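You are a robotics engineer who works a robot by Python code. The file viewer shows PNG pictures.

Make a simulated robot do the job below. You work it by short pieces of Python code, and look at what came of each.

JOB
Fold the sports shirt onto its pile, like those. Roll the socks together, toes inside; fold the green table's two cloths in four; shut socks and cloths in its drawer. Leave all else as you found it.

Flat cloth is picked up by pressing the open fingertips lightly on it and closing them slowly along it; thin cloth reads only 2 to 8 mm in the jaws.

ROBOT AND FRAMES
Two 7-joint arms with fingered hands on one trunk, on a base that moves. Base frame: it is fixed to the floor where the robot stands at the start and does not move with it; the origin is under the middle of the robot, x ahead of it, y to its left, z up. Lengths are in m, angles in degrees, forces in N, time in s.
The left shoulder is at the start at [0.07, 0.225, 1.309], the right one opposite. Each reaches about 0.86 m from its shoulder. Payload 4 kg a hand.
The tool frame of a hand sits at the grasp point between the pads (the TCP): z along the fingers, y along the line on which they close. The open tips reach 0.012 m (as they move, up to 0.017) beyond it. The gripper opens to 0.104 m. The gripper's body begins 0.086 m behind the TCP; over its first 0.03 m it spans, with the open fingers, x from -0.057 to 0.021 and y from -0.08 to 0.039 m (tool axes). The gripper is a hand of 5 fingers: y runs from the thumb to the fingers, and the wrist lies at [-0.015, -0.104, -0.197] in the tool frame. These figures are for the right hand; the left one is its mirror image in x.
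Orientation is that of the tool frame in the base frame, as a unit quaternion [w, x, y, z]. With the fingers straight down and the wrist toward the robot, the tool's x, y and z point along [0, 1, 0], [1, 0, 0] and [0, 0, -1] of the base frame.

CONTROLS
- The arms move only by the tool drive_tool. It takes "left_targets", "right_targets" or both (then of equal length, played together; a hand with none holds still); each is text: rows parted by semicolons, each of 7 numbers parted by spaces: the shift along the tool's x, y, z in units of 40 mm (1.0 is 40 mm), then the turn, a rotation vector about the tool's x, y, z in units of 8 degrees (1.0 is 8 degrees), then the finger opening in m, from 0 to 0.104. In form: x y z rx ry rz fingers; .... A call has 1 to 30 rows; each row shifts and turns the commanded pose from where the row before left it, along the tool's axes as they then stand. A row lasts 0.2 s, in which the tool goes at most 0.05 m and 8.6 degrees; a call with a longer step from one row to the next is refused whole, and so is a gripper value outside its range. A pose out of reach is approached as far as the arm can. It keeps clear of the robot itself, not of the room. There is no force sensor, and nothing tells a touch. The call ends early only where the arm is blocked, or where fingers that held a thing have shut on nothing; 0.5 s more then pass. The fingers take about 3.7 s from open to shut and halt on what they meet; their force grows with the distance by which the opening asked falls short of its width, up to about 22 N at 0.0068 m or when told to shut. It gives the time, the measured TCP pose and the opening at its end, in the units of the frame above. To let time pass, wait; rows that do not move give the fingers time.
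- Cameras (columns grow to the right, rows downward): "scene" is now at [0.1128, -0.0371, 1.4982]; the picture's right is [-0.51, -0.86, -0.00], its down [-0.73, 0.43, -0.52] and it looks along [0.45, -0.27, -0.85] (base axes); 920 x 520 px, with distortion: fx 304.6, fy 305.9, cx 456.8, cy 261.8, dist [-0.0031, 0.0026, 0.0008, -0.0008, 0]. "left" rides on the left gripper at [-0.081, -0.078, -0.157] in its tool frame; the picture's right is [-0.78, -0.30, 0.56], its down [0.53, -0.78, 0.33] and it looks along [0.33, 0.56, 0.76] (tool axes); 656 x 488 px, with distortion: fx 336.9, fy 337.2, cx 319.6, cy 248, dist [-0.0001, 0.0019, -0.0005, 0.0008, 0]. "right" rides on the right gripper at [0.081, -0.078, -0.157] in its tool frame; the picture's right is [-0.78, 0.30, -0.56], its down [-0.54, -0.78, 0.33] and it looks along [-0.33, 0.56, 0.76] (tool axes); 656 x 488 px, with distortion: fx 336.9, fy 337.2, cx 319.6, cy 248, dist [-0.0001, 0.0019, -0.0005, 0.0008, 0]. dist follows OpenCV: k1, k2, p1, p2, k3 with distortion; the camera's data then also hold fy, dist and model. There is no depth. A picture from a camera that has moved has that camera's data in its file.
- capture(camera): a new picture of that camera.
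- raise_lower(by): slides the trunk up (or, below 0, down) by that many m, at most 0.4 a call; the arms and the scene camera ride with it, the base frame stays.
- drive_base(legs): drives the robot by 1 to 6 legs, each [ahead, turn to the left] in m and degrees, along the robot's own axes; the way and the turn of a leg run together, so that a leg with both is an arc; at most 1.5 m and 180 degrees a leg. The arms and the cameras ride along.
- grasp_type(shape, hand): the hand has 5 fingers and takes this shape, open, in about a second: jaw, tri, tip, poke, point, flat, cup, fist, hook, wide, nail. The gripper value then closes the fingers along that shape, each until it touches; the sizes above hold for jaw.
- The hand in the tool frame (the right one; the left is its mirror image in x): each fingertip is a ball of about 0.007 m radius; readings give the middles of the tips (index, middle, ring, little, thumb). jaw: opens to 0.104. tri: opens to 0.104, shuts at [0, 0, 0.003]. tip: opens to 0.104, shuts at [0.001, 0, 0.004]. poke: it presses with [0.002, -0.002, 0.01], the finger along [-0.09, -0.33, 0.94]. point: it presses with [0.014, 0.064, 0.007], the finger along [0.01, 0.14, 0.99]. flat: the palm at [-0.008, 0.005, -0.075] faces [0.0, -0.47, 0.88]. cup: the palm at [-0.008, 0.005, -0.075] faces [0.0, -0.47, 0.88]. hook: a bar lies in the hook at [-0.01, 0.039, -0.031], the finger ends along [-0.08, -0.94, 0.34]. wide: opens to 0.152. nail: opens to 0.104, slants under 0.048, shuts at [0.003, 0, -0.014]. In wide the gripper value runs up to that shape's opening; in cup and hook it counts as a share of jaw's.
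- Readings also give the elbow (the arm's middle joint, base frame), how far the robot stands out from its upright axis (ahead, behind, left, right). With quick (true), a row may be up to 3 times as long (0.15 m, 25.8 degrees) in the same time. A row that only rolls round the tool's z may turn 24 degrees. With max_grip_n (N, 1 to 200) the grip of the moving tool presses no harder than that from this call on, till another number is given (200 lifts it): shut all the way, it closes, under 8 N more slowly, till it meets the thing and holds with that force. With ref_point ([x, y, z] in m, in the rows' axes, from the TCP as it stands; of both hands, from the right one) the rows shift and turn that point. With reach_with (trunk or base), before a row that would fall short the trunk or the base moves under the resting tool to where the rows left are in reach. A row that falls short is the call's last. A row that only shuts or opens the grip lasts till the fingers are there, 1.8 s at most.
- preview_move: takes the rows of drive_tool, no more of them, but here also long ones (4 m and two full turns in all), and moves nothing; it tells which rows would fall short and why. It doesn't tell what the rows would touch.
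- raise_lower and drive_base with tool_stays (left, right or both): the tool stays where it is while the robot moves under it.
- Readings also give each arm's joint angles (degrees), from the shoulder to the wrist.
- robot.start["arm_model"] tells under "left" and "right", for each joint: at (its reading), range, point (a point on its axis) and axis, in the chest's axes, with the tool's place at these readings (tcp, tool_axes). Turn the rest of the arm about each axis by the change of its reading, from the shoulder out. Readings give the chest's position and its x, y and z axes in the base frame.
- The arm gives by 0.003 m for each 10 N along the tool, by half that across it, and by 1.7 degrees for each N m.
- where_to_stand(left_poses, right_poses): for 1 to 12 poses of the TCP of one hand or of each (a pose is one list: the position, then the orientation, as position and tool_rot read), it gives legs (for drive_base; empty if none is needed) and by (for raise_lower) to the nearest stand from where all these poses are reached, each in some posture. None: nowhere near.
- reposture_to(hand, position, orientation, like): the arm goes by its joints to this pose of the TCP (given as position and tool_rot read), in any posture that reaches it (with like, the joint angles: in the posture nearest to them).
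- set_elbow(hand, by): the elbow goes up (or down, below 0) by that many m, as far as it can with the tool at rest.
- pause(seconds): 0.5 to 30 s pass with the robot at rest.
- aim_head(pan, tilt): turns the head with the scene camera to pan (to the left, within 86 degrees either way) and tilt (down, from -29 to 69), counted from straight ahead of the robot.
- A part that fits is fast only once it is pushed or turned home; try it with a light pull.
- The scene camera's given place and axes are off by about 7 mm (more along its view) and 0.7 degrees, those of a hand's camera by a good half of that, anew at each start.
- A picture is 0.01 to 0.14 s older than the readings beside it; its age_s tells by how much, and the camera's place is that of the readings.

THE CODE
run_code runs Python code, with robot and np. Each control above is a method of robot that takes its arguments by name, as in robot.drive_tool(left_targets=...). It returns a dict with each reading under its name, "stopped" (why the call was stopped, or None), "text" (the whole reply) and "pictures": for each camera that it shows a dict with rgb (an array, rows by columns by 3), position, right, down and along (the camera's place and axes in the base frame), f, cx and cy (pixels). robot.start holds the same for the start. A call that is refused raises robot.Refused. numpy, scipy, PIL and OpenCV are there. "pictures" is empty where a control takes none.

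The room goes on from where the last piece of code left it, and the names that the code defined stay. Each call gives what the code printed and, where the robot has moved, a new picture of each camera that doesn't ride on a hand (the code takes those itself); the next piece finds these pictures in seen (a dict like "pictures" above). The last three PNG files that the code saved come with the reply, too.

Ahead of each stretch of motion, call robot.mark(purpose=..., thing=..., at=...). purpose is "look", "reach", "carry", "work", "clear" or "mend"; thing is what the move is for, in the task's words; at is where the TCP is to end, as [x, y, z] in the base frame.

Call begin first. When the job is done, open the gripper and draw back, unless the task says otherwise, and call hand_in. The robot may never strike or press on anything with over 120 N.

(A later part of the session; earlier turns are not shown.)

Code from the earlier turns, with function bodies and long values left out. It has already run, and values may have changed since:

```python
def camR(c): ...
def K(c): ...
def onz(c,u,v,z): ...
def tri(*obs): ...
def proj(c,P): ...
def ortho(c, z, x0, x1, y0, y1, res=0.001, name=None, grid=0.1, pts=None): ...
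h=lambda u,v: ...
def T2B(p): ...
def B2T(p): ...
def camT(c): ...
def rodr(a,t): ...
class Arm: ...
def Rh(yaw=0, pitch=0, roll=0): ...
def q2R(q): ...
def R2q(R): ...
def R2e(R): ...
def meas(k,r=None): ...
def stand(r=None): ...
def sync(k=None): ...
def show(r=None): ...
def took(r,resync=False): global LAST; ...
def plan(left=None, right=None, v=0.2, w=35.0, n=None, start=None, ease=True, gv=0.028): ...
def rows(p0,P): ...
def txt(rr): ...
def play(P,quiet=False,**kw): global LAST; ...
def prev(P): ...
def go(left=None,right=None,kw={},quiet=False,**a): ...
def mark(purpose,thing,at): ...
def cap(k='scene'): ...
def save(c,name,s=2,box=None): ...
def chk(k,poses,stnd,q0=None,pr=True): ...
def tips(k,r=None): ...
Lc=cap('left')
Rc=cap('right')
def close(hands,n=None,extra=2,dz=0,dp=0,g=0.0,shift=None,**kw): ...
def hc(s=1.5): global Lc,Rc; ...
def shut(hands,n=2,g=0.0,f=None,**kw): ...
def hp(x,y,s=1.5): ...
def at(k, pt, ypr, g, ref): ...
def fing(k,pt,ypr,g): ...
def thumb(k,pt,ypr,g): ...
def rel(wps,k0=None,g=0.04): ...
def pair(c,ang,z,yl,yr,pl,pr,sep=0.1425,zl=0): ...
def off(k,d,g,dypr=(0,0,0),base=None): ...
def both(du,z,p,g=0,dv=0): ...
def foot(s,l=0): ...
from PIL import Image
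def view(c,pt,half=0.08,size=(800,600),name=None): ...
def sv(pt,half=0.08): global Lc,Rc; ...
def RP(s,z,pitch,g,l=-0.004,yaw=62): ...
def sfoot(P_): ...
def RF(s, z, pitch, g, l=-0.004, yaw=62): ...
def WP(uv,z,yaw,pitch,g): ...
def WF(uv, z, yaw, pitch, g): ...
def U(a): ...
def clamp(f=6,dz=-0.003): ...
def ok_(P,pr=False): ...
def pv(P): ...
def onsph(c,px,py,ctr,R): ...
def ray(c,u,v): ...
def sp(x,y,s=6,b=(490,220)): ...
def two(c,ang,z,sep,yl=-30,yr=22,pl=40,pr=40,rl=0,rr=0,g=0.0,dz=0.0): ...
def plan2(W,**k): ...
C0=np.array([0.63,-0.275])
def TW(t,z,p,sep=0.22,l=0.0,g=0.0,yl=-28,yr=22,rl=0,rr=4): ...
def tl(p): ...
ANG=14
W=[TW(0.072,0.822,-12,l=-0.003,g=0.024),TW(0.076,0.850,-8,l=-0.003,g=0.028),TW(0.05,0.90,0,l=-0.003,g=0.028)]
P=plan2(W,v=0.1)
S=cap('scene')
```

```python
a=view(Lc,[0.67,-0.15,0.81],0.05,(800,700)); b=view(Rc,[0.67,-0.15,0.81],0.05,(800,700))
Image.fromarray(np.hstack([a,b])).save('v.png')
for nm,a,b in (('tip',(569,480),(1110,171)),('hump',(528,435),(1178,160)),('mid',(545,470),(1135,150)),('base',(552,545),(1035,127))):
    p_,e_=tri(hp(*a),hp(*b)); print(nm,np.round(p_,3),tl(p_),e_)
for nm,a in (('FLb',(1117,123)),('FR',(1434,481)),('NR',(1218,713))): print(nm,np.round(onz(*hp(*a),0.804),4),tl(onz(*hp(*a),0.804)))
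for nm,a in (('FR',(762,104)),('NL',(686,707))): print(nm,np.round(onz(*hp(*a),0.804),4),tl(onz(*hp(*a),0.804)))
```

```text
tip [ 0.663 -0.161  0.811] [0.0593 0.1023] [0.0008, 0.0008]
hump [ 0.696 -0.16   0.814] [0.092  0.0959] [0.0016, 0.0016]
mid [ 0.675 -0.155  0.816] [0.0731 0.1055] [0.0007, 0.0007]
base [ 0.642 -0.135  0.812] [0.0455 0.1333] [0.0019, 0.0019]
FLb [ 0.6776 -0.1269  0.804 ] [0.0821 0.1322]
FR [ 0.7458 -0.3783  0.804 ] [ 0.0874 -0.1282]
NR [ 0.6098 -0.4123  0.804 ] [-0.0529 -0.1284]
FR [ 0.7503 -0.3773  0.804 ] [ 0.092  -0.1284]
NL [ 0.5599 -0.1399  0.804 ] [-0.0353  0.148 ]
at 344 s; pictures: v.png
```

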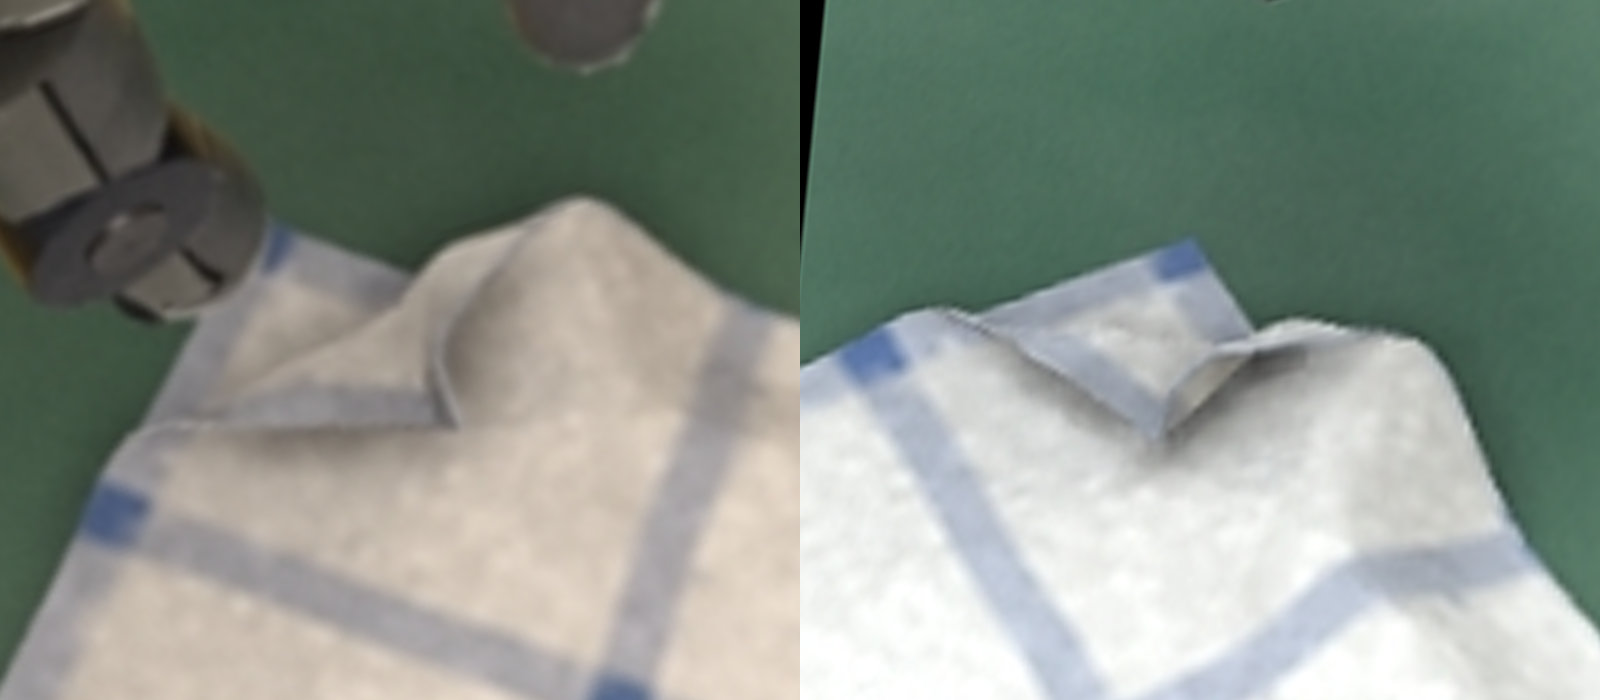

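```python
mark('mend','white cloth',[0.69,-0.12,0.82])
ypr=(8,22,0); g=0.028
def th(p): return list(thumb('left',p,ypr,g))
print(th([0.653,-0.177,0.8145]))
rp=[0.690,-0.365,0.8145,48,0,0,0.028]
P=plan(left=[th([0.645,-0.182,0.84]),th([0.652,-0.179,0.8145])],right=[[0.693,-0.367,0.845,46,0,0,0.028],rp],v=0.1); assert pv(P); play(P)
print(tips('left')[4],tips('right'))
P=plan(left=[th([0.669,-0.150,0.8135]),th([0.680,-0.133,0.8120]),th([0.692,-0.113,0.8120]),th([0.698,-0.10,0.835])],v=0.05); assert pv(P); play(P)
hc()
a=view(Lc,[0.67,-0.15,0.81],0.06,(800,700)); b=view(Rc,[0.67,-0.15,0.81],0.06,(800,700))
Image.fromarray(np.hstack([a,b])).save('v.png')
```

```text
[np.float64(0.6719011691133654), np.float64(-0.17434361391595657), np.float64(0.8259864885461338), np.float64(8.0), np.float64(22.0), np.float64(0.0), np.float64(0.028)]
t 345.9 stopped None stand [ 0.0956 -0.5108  1.3104 13.1819] out [0.68, 0.27, 0.43, 0.34]
  left [ 0.6706 -0.1763  0.8258  8.0019 21.797  -0.0597  0.028 ] err [-0.0003  0.     -0.0002] q [20.9, 25.3, -38.0, 77.7, -6.4, -30.7, 46.7] elb [ 0.202 -0.122  1.032]
  right [ 0.6884 -0.3642  0.8136 48.1618 -0.1376  0.0856  0.0279] err [-0.0016  0.0008 -0.0009] q [44.5, 9.7, -64.0, 59.7, 36.4, -43.2, 12.6] elb [ 0.453 -0.698  1.082]
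[ 0.6514 -0.1795  0.8152] [[ 0.6993 -0.3442  0.8097]
 [ 0.7104 -0.3564  0.8103]
 [ 0.7239 -0.3665  0.8138]
 [ 0.736  -0.376   0.8257]
 [ 0.6734 -0.3808  0.8102]]
t 349.0 stopped None stand [ 0.0954 -0.5109  1.3101 13.1769] out [0.75, 0.27, 0.46, 0.34]
  left [ 0.7171 -0.0976  0.8462  8.0019 21.797  -0.0597  0.028 ] err [ 0.0002 -0.0003 -0.0003] q [34.8, 30.7, -47.0, 63.6, 10.1, -22.2, 42.1] elb [ 0.25  -0.084  1.079]
  right [ 0.6888 -0.3646  0.8139 48.0502 -0.1376  0.0854  0.0279] err [-0.0012  0.0004 -0.0006] q [44.5, 9.8, -63.9, 59.7, 36.4, -43.2, 12.7] elb [ 0.453 -0.698  1.082]
at 349 s; pictures: scene, h.png, v.png
```

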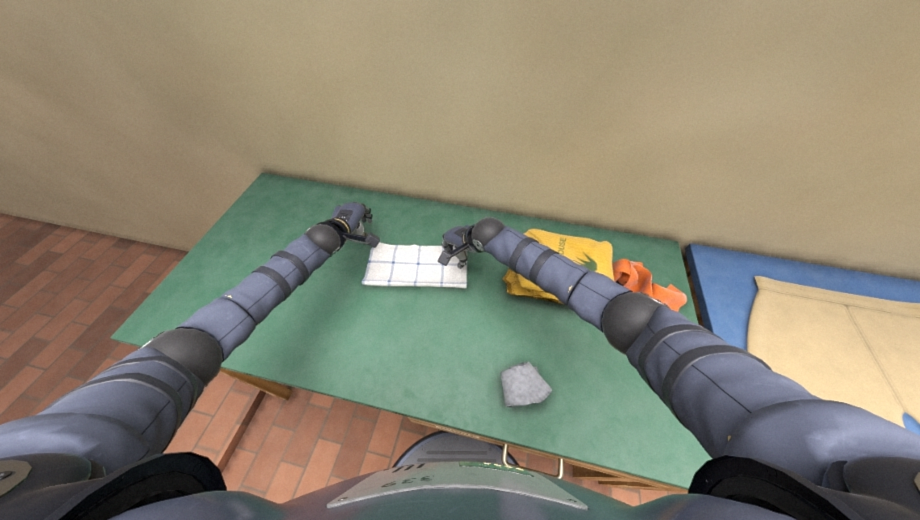

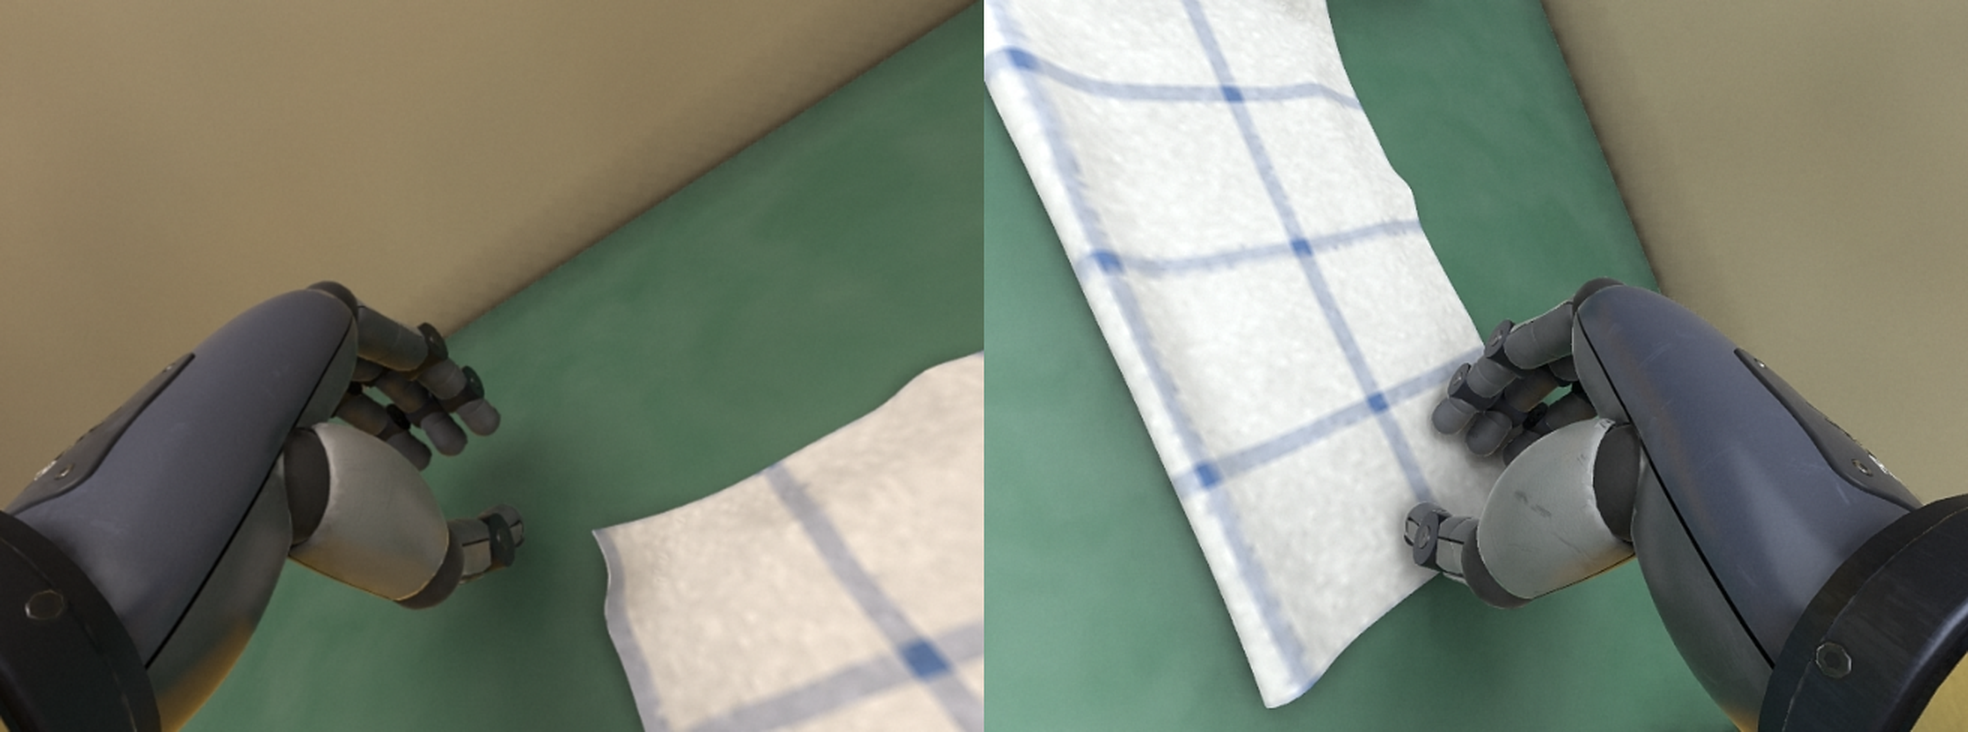

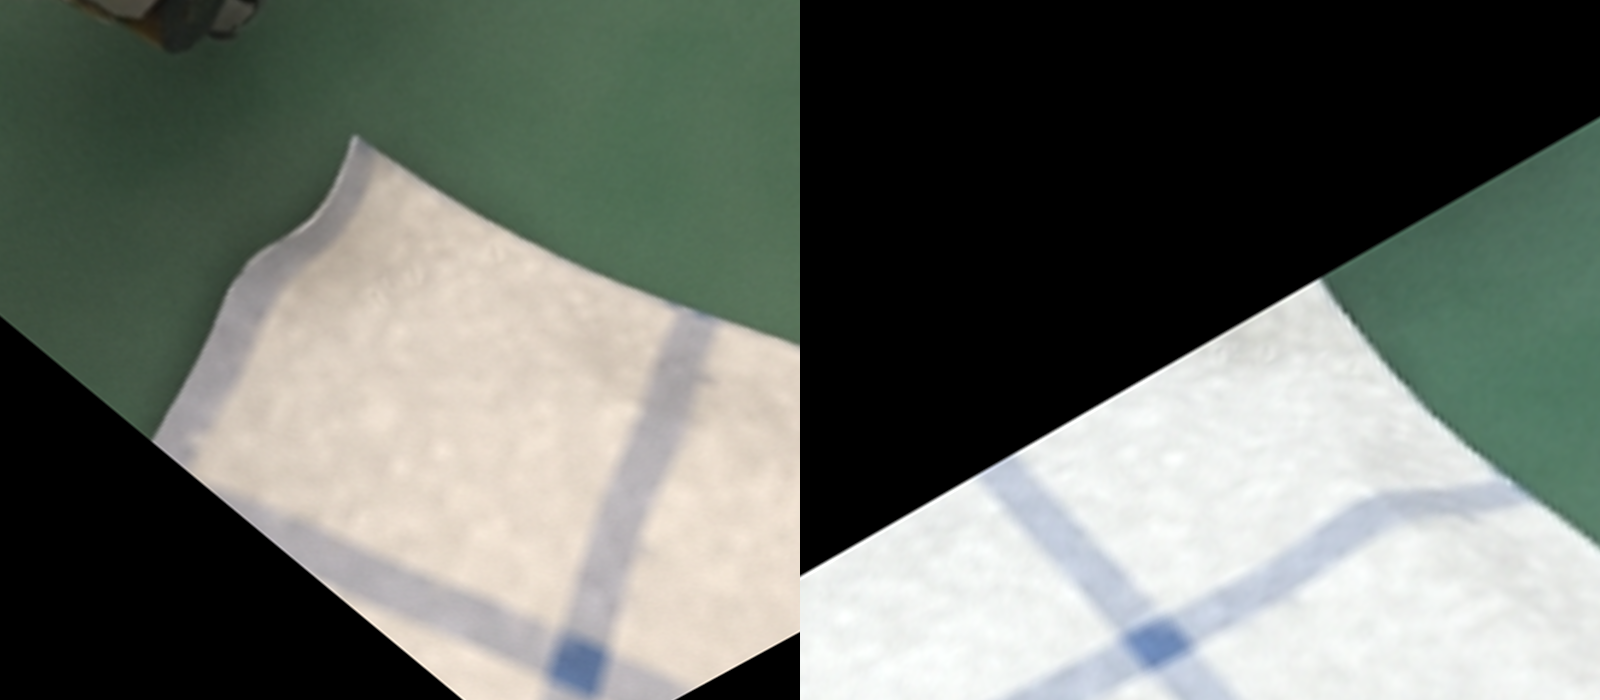

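```python
def TL(t,l,z,p,g,yaw=None):
    q=C0+t*U(ANG)+l*U(ANG+90); return [q[0],q[1],z,ANG-90 if yaw is None else yaw,p,0,g]
mark('reach','white cloth',TL(0.015,-0.12,0.812,0,0)[:3])
L=[TL(0.06,0.16,0.875,15,0.028,-5),TL(0.03,0.03,0.89,8,0.028,-40),TL(0.013,-0.10,0.86,2,0.026,-72),TL(0.013,-0.12,0.832,0,0.026)]
R=[[0.685,-0.375,0.88,45,0,0,0.028],[0.60,-0.50,0.95,25,0,0,0.028],[0.55,-0.66,0.95,5,0,0,0.028],[0.55,-0.74,0.94,-10,0,0,0.028]]
P=plan(left=L,right=R,v=0.18,w=45); ok=pv(P)
print(ok,pv(plan(left=L+[TL(0.013,-0.12,0.811,0,0.026),TL(0.013,0,0.92,10,0.026),TL(0.013,0.12,0.82,30,0.026)],v=0.18,w=45)))
```

```text
['left hand would fall short: row 24, 25 (row 24: the arm is stretched; short by 0.022 m and 2.0 degrees; the last pose is in reach with the trunk moved by -0.2 m; with reach_with the robot looks for a place from which the rows are ']
True False
at 349 s; pictures: scene
```

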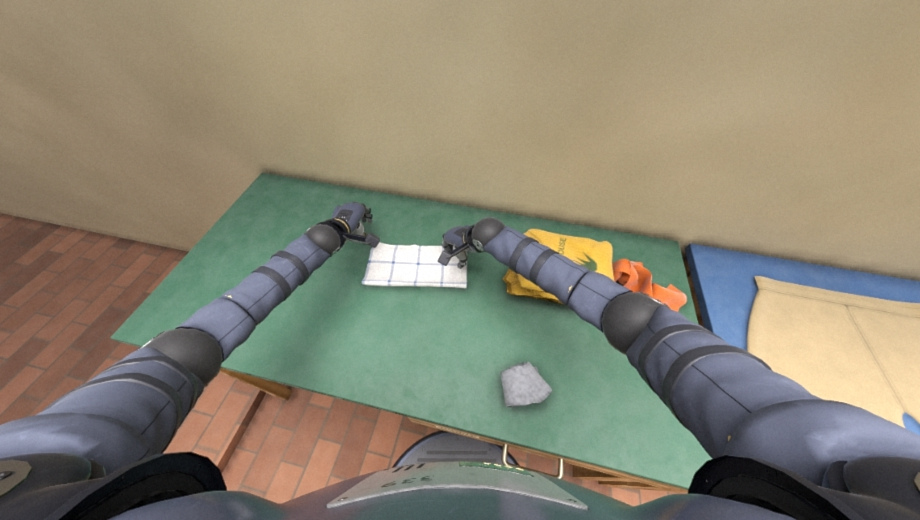

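```python
print(pv(plan(left=L+[TL(0.013,-0.12,0.811,0,0.026),TL(0.013,0,0.92,8,0.026),TL(0.013,0.125,0.82,14,0.026)],v=0.18,w=45)))
play(P); hc()
ortho(Lc,0.805,0.58,0.78,-0.45,-0.28,res=0.00025,name='o2.png',grid=0.02,pts=[tuple(t[:2])+(0.805,) for t in tips('left')])
```

```text
True
t 352.6 stopped None stand [ 0.0955 -0.5111  1.3109 13.1819] out [0.65, 0.27, 0.31, 0.61]
  left [  0.6719  -0.3887   0.8323 -75.9434   0.1628  -0.2801   0.0265] err [ 0.0003 -0.0004  0.0003] q [59.5, 6.1, -81.7, 38.5, 105.1, -52.8, -73.9] elb [ 0.386 -0.196  1.146]
  right [ 0.5501 -0.7399  0.9397 -9.9247  0.2629  0.3927  0.0279] err [ 0.0001  0.0001 -0.0003] q [7.2, 73.2, -41.2, 133.8, 16.3, -73.7, 86.8] elb [ 0.314 -1.012  1.205]
at 353 s; pictures: scene, h.png, o2.png
```

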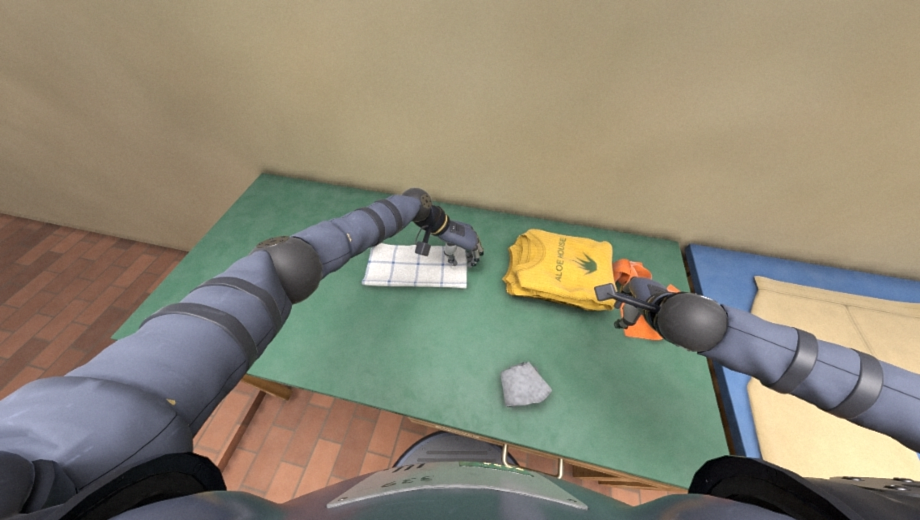

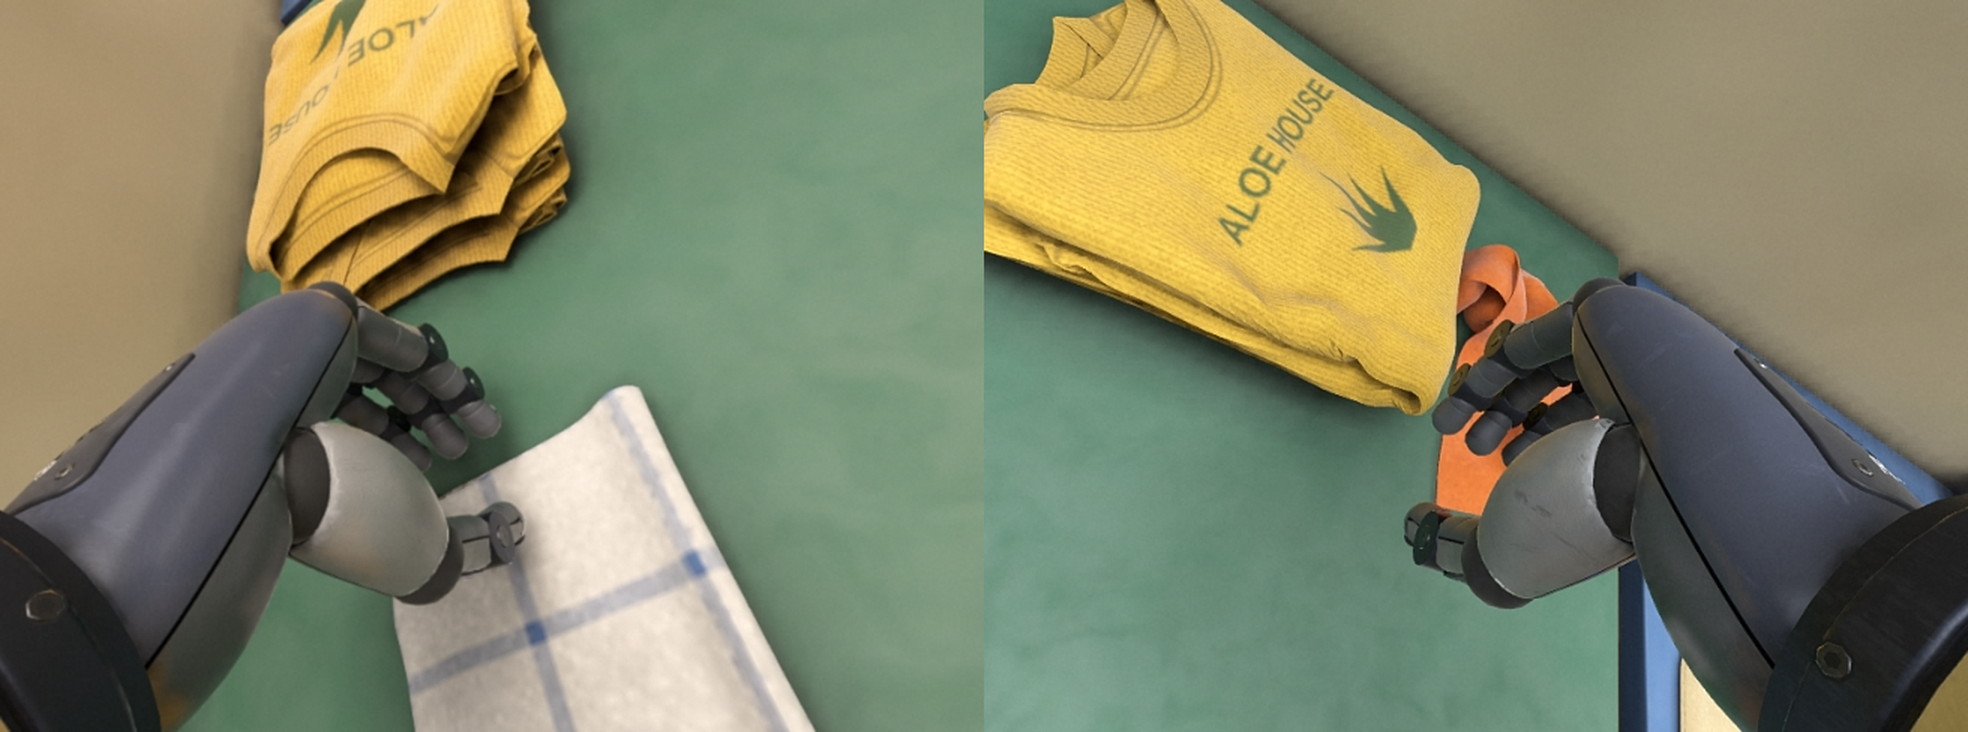

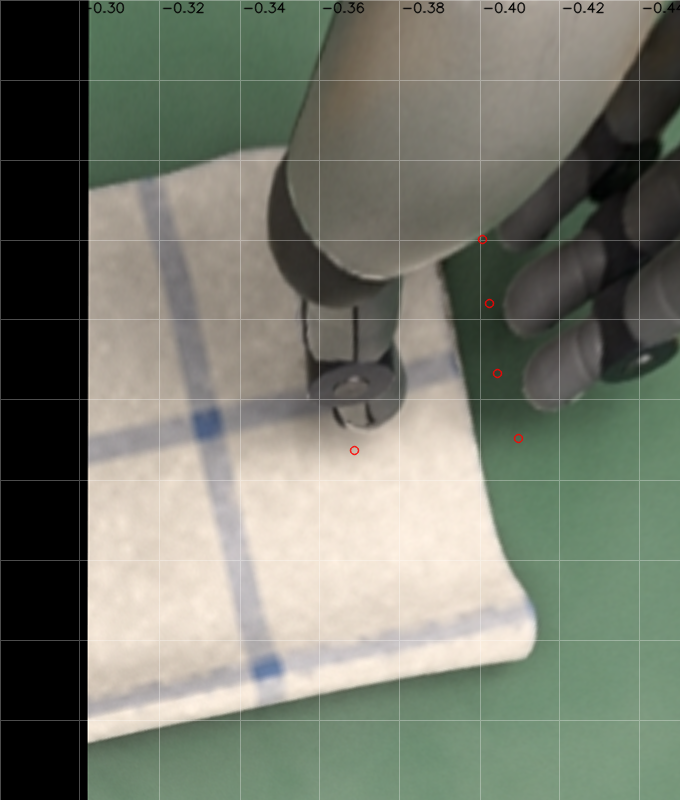

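```python
go(left=[TL(0.013,-0.121,0.8115,0,0.026)],v=0.06,quiet=True); print(meas('left'))
shut(['left'],n=2,f=7.5)
mark('work','white cloth',TL(0.013,0.12,0.82,0,0)[:3])
go(left=[TL(0.013,-0.114,0.845,2,0),TL(0.014,-0.06,0.90,5,0)],v=0.1)
hc(); S=cap('scene'); view(S,[0.66,-0.30,0.84],0.16,(1000,750),'v.png');
```

```text
[  0.6723  -0.39     0.8127 -75.9434   0.1628  -0.2801   0.0266]
t 355.9 stopped None stand [ 0.0946 -0.5114  1.3109 13.1847] out [0.65, 0.27, 0.31, 0.61]
  left [  0.6715  -0.3903   0.8142 -75.9437   0.2215  -0.0586   0.    ] err [-0.0004 -0.0011  0.0027] q [57.9, 3.0, -80.2, 32.1, 105.7, -52.9, -78.6] elb [ 0.387 -0.214  1.138]
  right [ 0.5494 -0.74    0.9402 -9.7624  0.1784  0.3155  0.0279] err [-0.0006 -0.      0.0002] q [7.3, 73.1, -41.2, 133.8, 16.4, -73.8, 86.6] elb [ 0.314 -1.012  1.205]
left tips [[-0.0073, 0.0056, 0.0049], [0.0099, 0.005, 0.005], [0.0281, -0.0005, -0.0003], [0.0429, 0.0021, -0.0118], [0.0014, -0.0072, 0.0045]]
t 357.9 stopped None stand [ 0.0953 -0.511   1.31   13.1769] out [0.65, 0.27, 0.4, 0.61]
  left [  0.658   -0.3291   0.8998 -75.7962   4.694   -0.1822   0.    ] err [-0.0001  0.0007 -0.0002] q [62.0, 21.9, -78.4, 57.7, 107.6, -56.2, -70.0] elb [ 0.359 -0.111  1.166]
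  right [ 0.5501 -0.7398  0.94   -9.7624  0.1784  0.3155  0.0279] err [ 0.0001  0.0002 -0.    ] q [7.3, 73.2, -41.1, 133.9, 16.6, -73.9, 86.6] elb [ 0.314 -1.012  1.205]
at 358 s; pictures: scene, h.png, v.png
```

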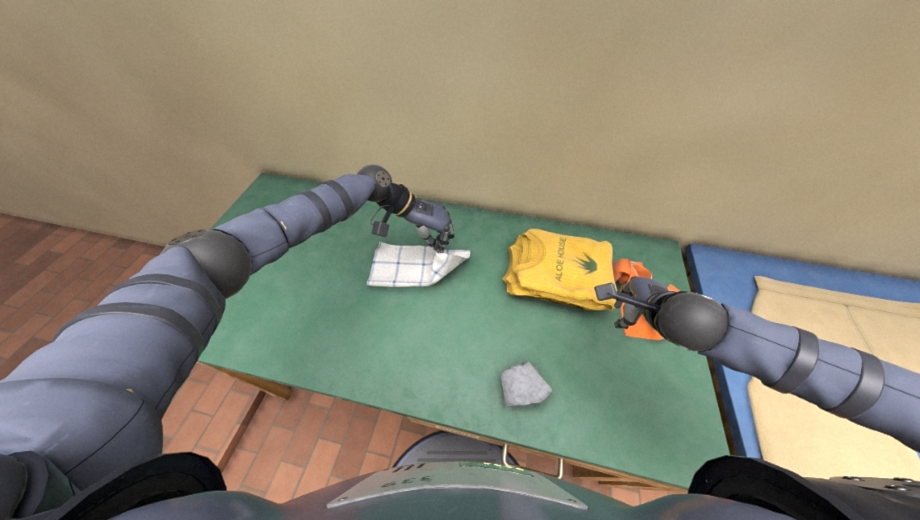

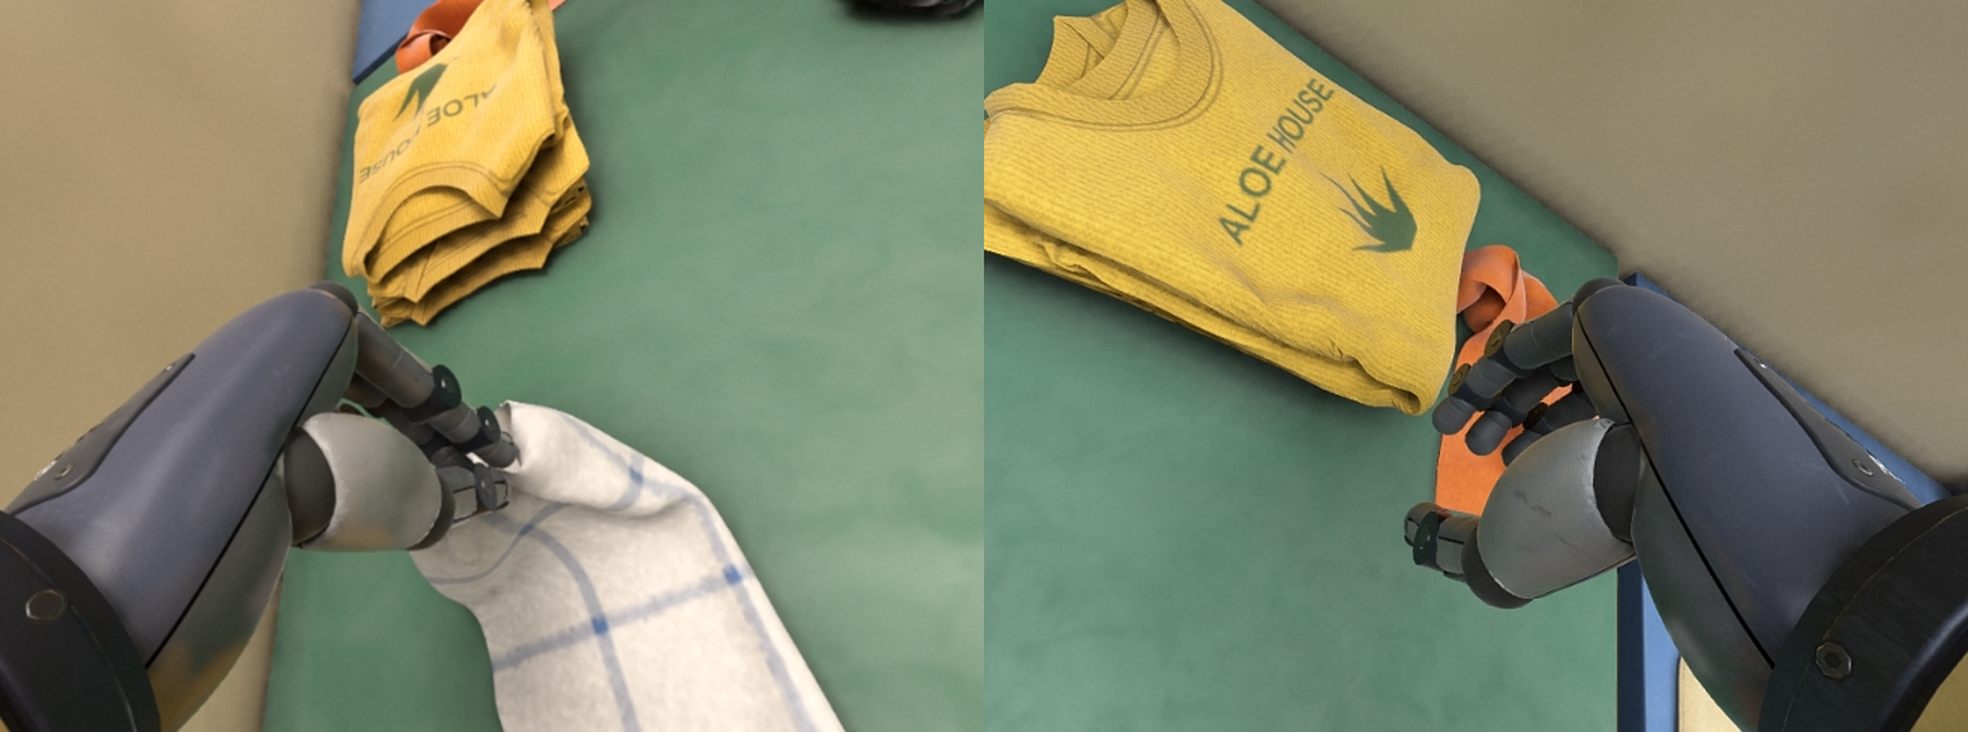

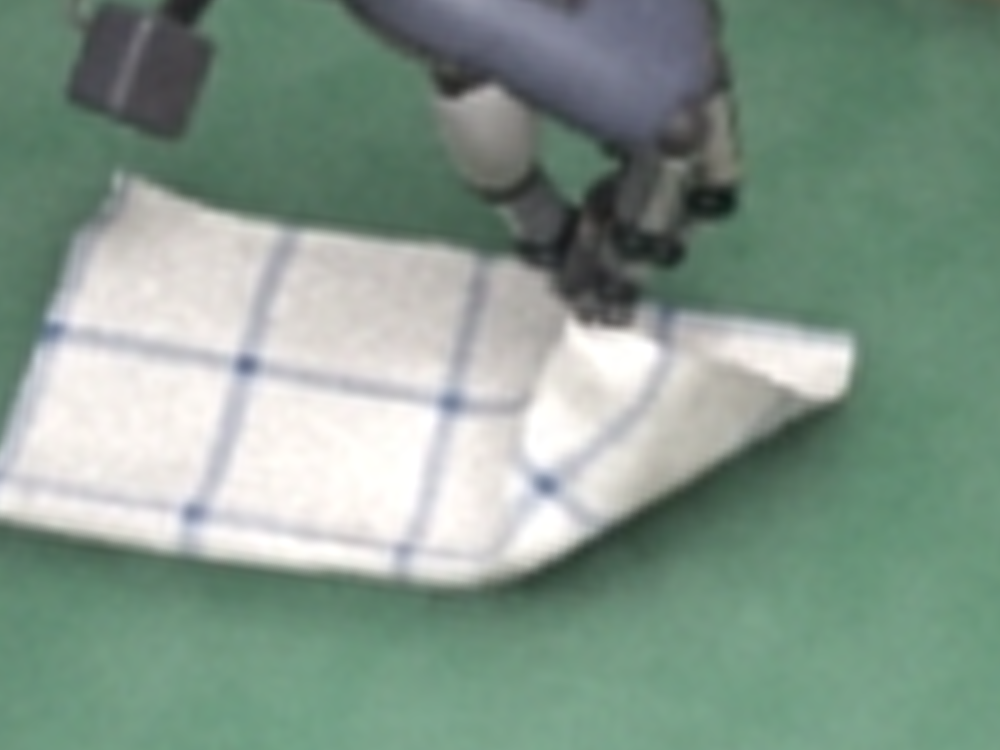

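```python
mark('mend','white cloth',TL(0.013,-0.12,0.82,0,0)[:3])
P=plan(left=[TL(0.013,-0.105,0.86,2,0),TL(0.013,-0.124,0.822,0,0)],v=0.09); assert pv(P); play(P,quiet=True)
P=plan(left=[TL(0.013,-0.126,0.824,0,0.026),TL(0.015,-0.115,0.842,0,0.042)],v=0.06); assert pv(P); play(P)
hc(); S=cap('scene'); view(S,[0.66,-0.30,0.81],0.17,(1000,750),'v.png')
ortho(Lc,0.805,0.58,0.78,-0.45,-0.28,res=0.00025,name='o2.png',grid=0.02,pts=[tuple(t[:2])+(0.805,) for t in tips('left')])
```

```text
t 363.5 stopped None stand [ 0.0954 -0.5111  1.31   13.1769] out [0.66, 0.27, 0.32, 0.61]
  left [  0.672   -0.3827   0.8419 -75.9437   0.0814  -0.1401   0.0426] err [-0.0003  0.0002 -0.0001] q [60.3, 8.1, -82.0, 41.8, 104.6, -53.0, -71.9] elb [ 0.386 -0.184  1.149]
  right [ 0.5501 -0.7398  0.9399 -9.7621  0.0933  0.2387  0.0279] err [ 0.0001  0.0002 -0.0001] q [7.3, 73.2, -41.1, 133.9, 16.6, -73.9, 86.6] elb [ 0.314 -1.012  1.205]
at 364 s; pictures: scene, h.png, v.png, o2.png
```

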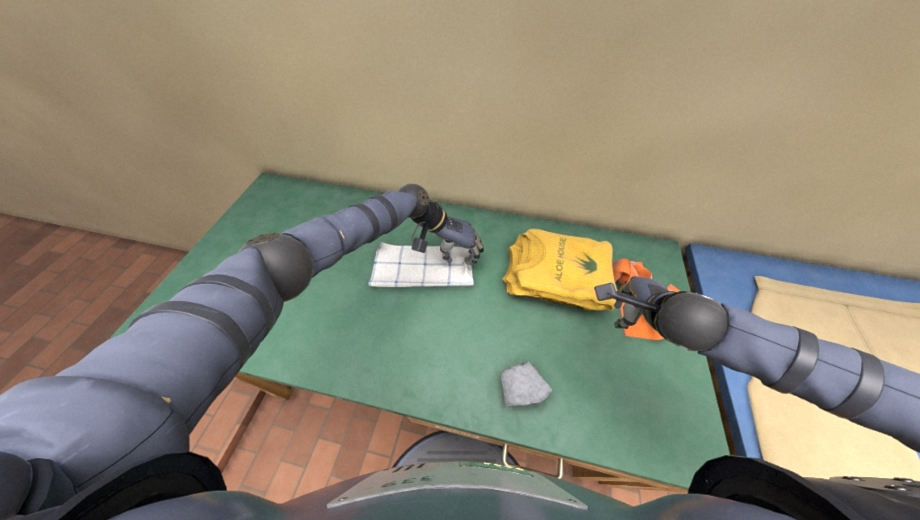

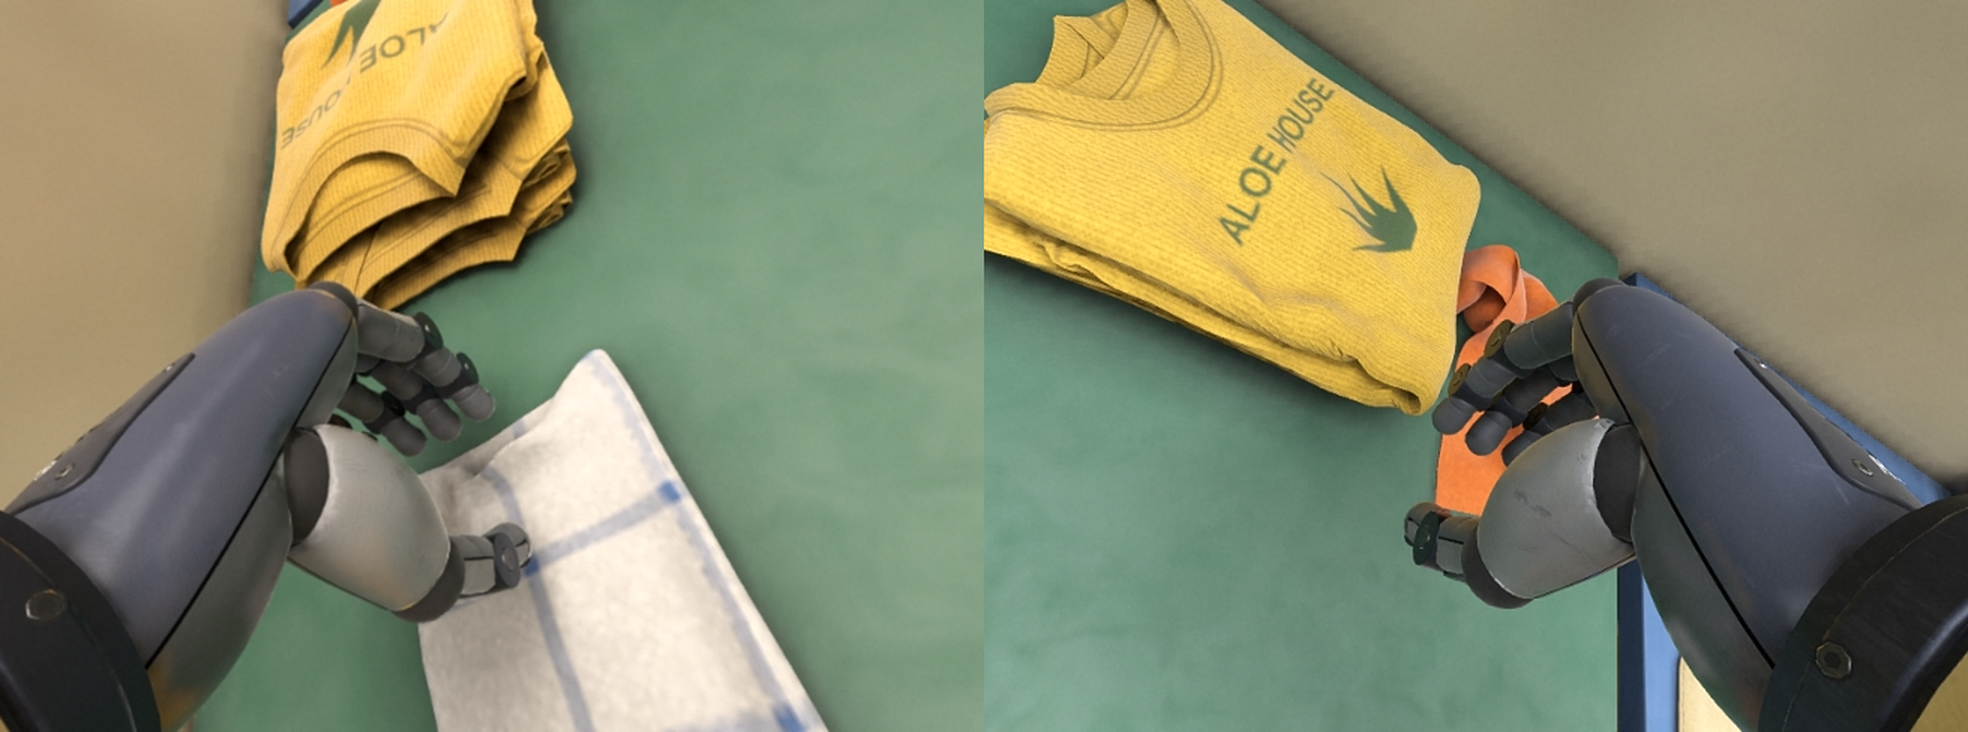

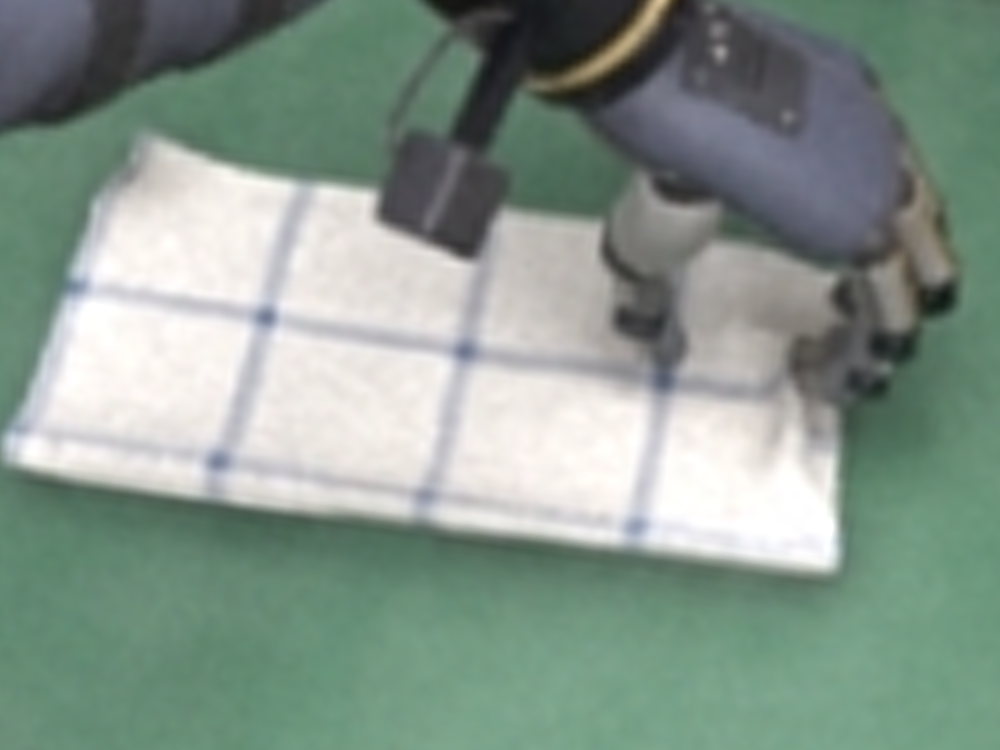

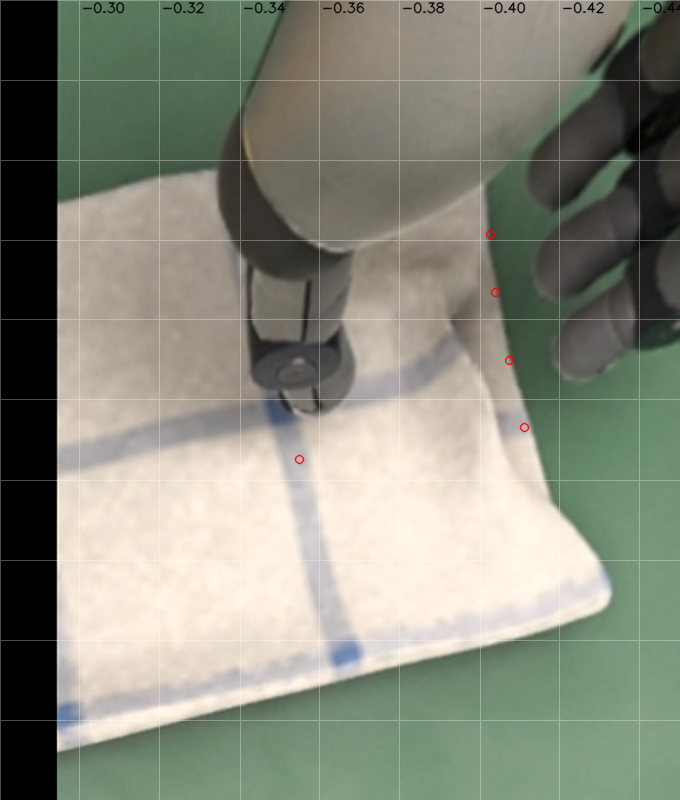

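```python
go(left=[TL(0.013,-0.118,0.8110,0,0.040)],v=0.06,quiet=True); print(meas('left'))
shut(['left'],n=2,f=7.5)
mark('work','white cloth',TL(0.013,0.10,0.82,0,0)[:3])
go(left=[TL(0.013,-0.113,0.840,2,0),TL(0.013,-0.075,0.88,5,0)],v=0.1)
hc(); S=cap('scene'); view(S,[0.66,-0.30,0.84],0.16,(1000,750),'v.png');
```

```text
[  0.6709  -0.3865   0.8123 -75.8035   0.0813  -0.1403   0.0414]
t 367.5 stopped None stand [ 0.0948 -0.5111  1.31   13.1691] out [0.65, 0.27, 0.31, 0.61]
  left [  0.6717  -0.3875   0.8131 -75.9437   0.2215  -0.0586   0.    ] err [ 0.0006 -0.0012  0.0021] q [57.8, 3.5, -79.9, 32.6, 105.3, -52.9, -78.5] elb [ 0.386 -0.212  1.137]
  right [ 0.5497 -0.7399  0.9401 -9.7624  0.1784  0.3155  0.0279] err [-0.0003  0.0001  0.0001] q [7.3, 73.2, -41.1, 133.9, 16.6, -73.9, 86.6] elb [ 0.314 -1.012  1.205]
left tips [[-0.007, 0.0047, 0.0033], [0.0109, 0.0024, 0.0038], [0.026, -0.0003, -0.0001], [0.0431, 0.0016, -0.0126], [0.0004, -0.0092, 0.0036]]
t 369.2 stopped None stand [ 0.0954 -0.5109  1.3106 13.1769] out [0.65, 0.27, 0.39, 0.61]
  left [  0.6603  -0.3445   0.8797 -75.9043   4.9166  -0.2366   0.    ] err [-0.0005  0.0002 -0.0003] q [60.5, 18.7, -78.9, 53.8, 107.8, -54.7, -72.0] elb [ 0.364 -0.128  1.157]
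  right [ 0.5501 -0.7397  0.94   -9.7621  0.0933  0.2387  0.0279] err [ 0.0001  0.0003 -0.    ] q [7.3, 73.2, -41.2, 133.8, 16.5, -73.8, 86.6] elb [ 0.314 -1.012  1.205]
at 370 s; pictures: scene, h.png, v.png
```

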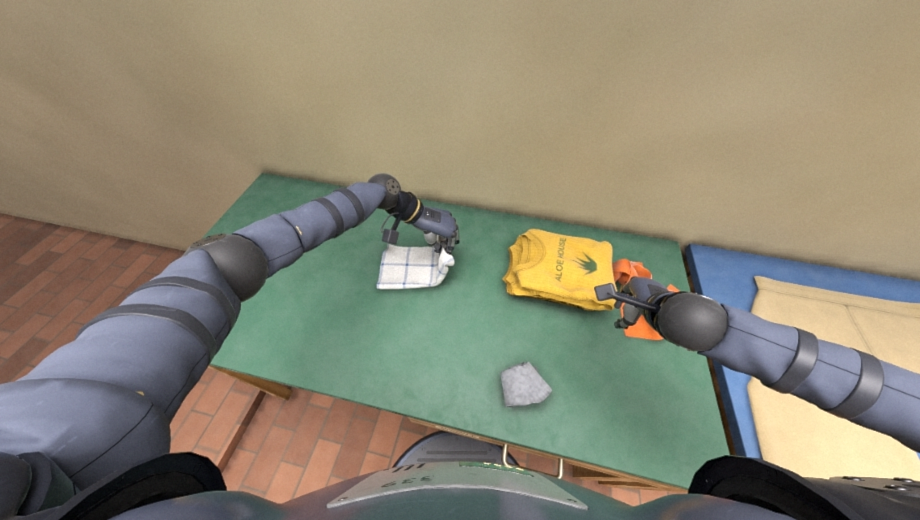

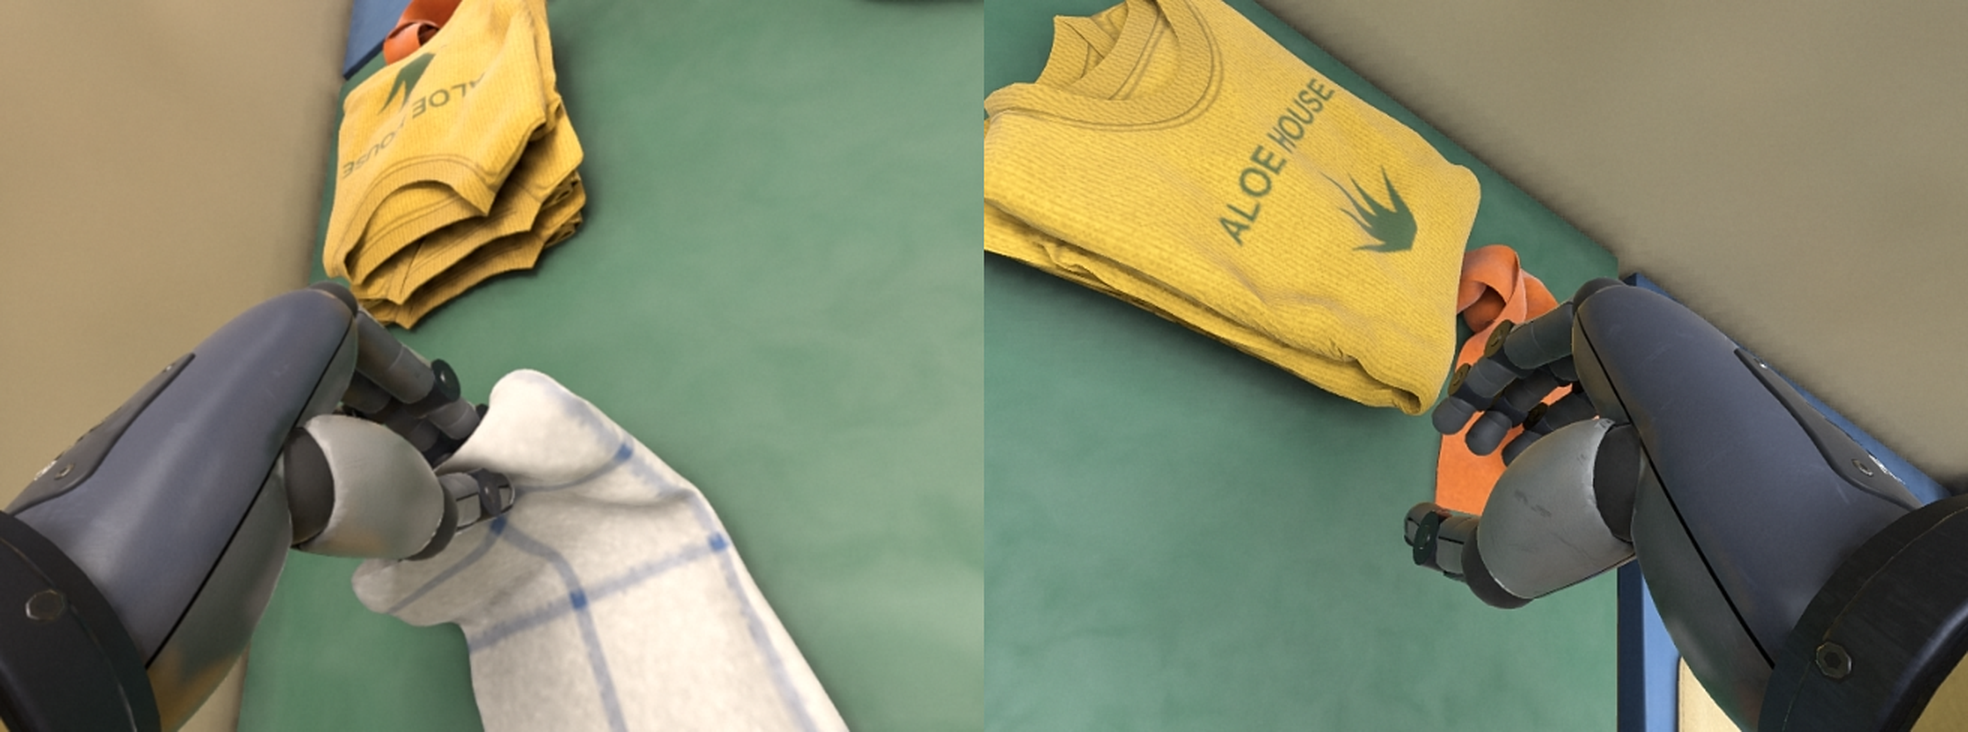

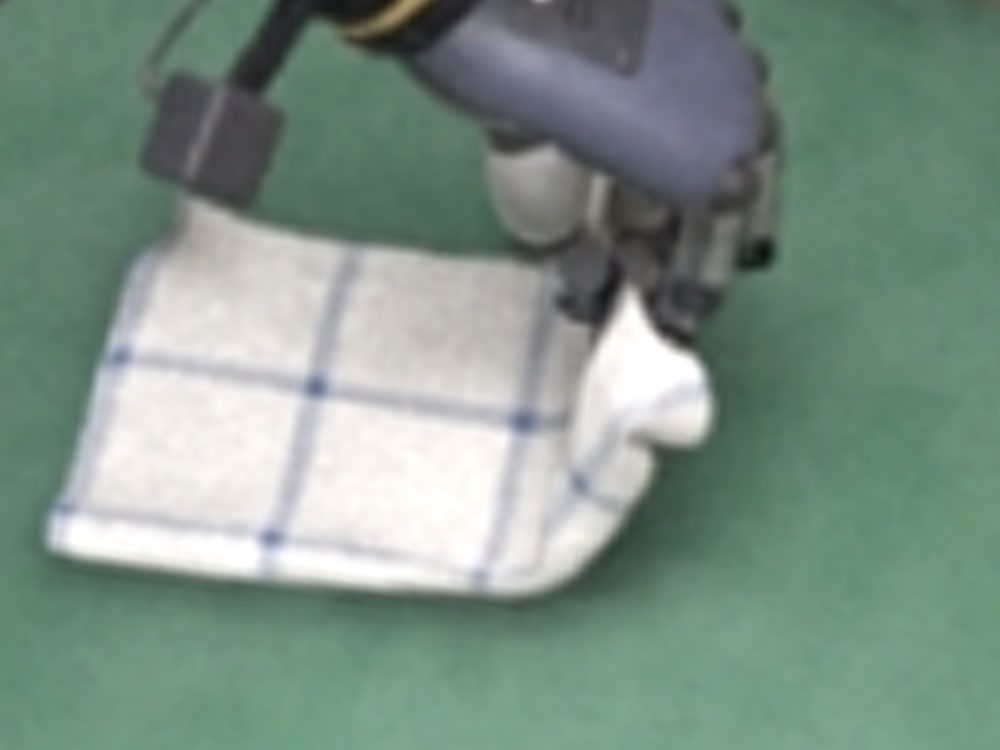

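```python
ortho(S,0.803,0.45,0.85,-0.50,-0.05,res=0.0005,name='o1.png',grid=0.05)
for p_ in ((376.5,288.5),(380,266),(405,265),(434,265)): print(tl(onz(S,*p_,0.805)))
for p_ in ((579,601),(717,542)): print(tl(onz(*hp(*p_),0.806)))
P=plan(left=[TL(0.012,-0.03,0.905,8,0),TL(0.010,0.02,0.885,12,0)],v=0.1); assert pv(P); play(P)
hc(); S=cap('scene'); view(S,[0.64,-0.25,0.83],0.14,(1000,750),'v.png');
```

```text
[-0.0423  0.1055]
[0.0292 0.1057]
[0.0316 0.0367]
[ 0.0306 -0.044 ]
[ 0.0252 -0.0357]
[-0.039  -0.0347]
t 372.0 stopped None stand [ 0.0954 -0.5109  1.3098 13.1769] out [0.65, 0.27, 0.45, 0.61]
  left [  0.6349  -0.2528   0.8851 -76.0144  11.8574  -0.0454   0.    ] err [0.     0.0003 0.0001] q [56.1, 29.9, -71.3, 54.8, 117.2, -61.3, -86.5] elb [ 0.321 -0.075  1.15 ]
  right [ 0.5501 -0.7398  0.9401 -9.7624  0.1784  0.3155  0.0279] err [0.0001 0.0002 0.0001] q [7.4, 73.2, -41.1, 133.9, 16.6, -73.9, 86.6] elb [ 0.314 -1.012  1.205]
at 373 s; pictures: scene, o1.png, h.png, v.png
```

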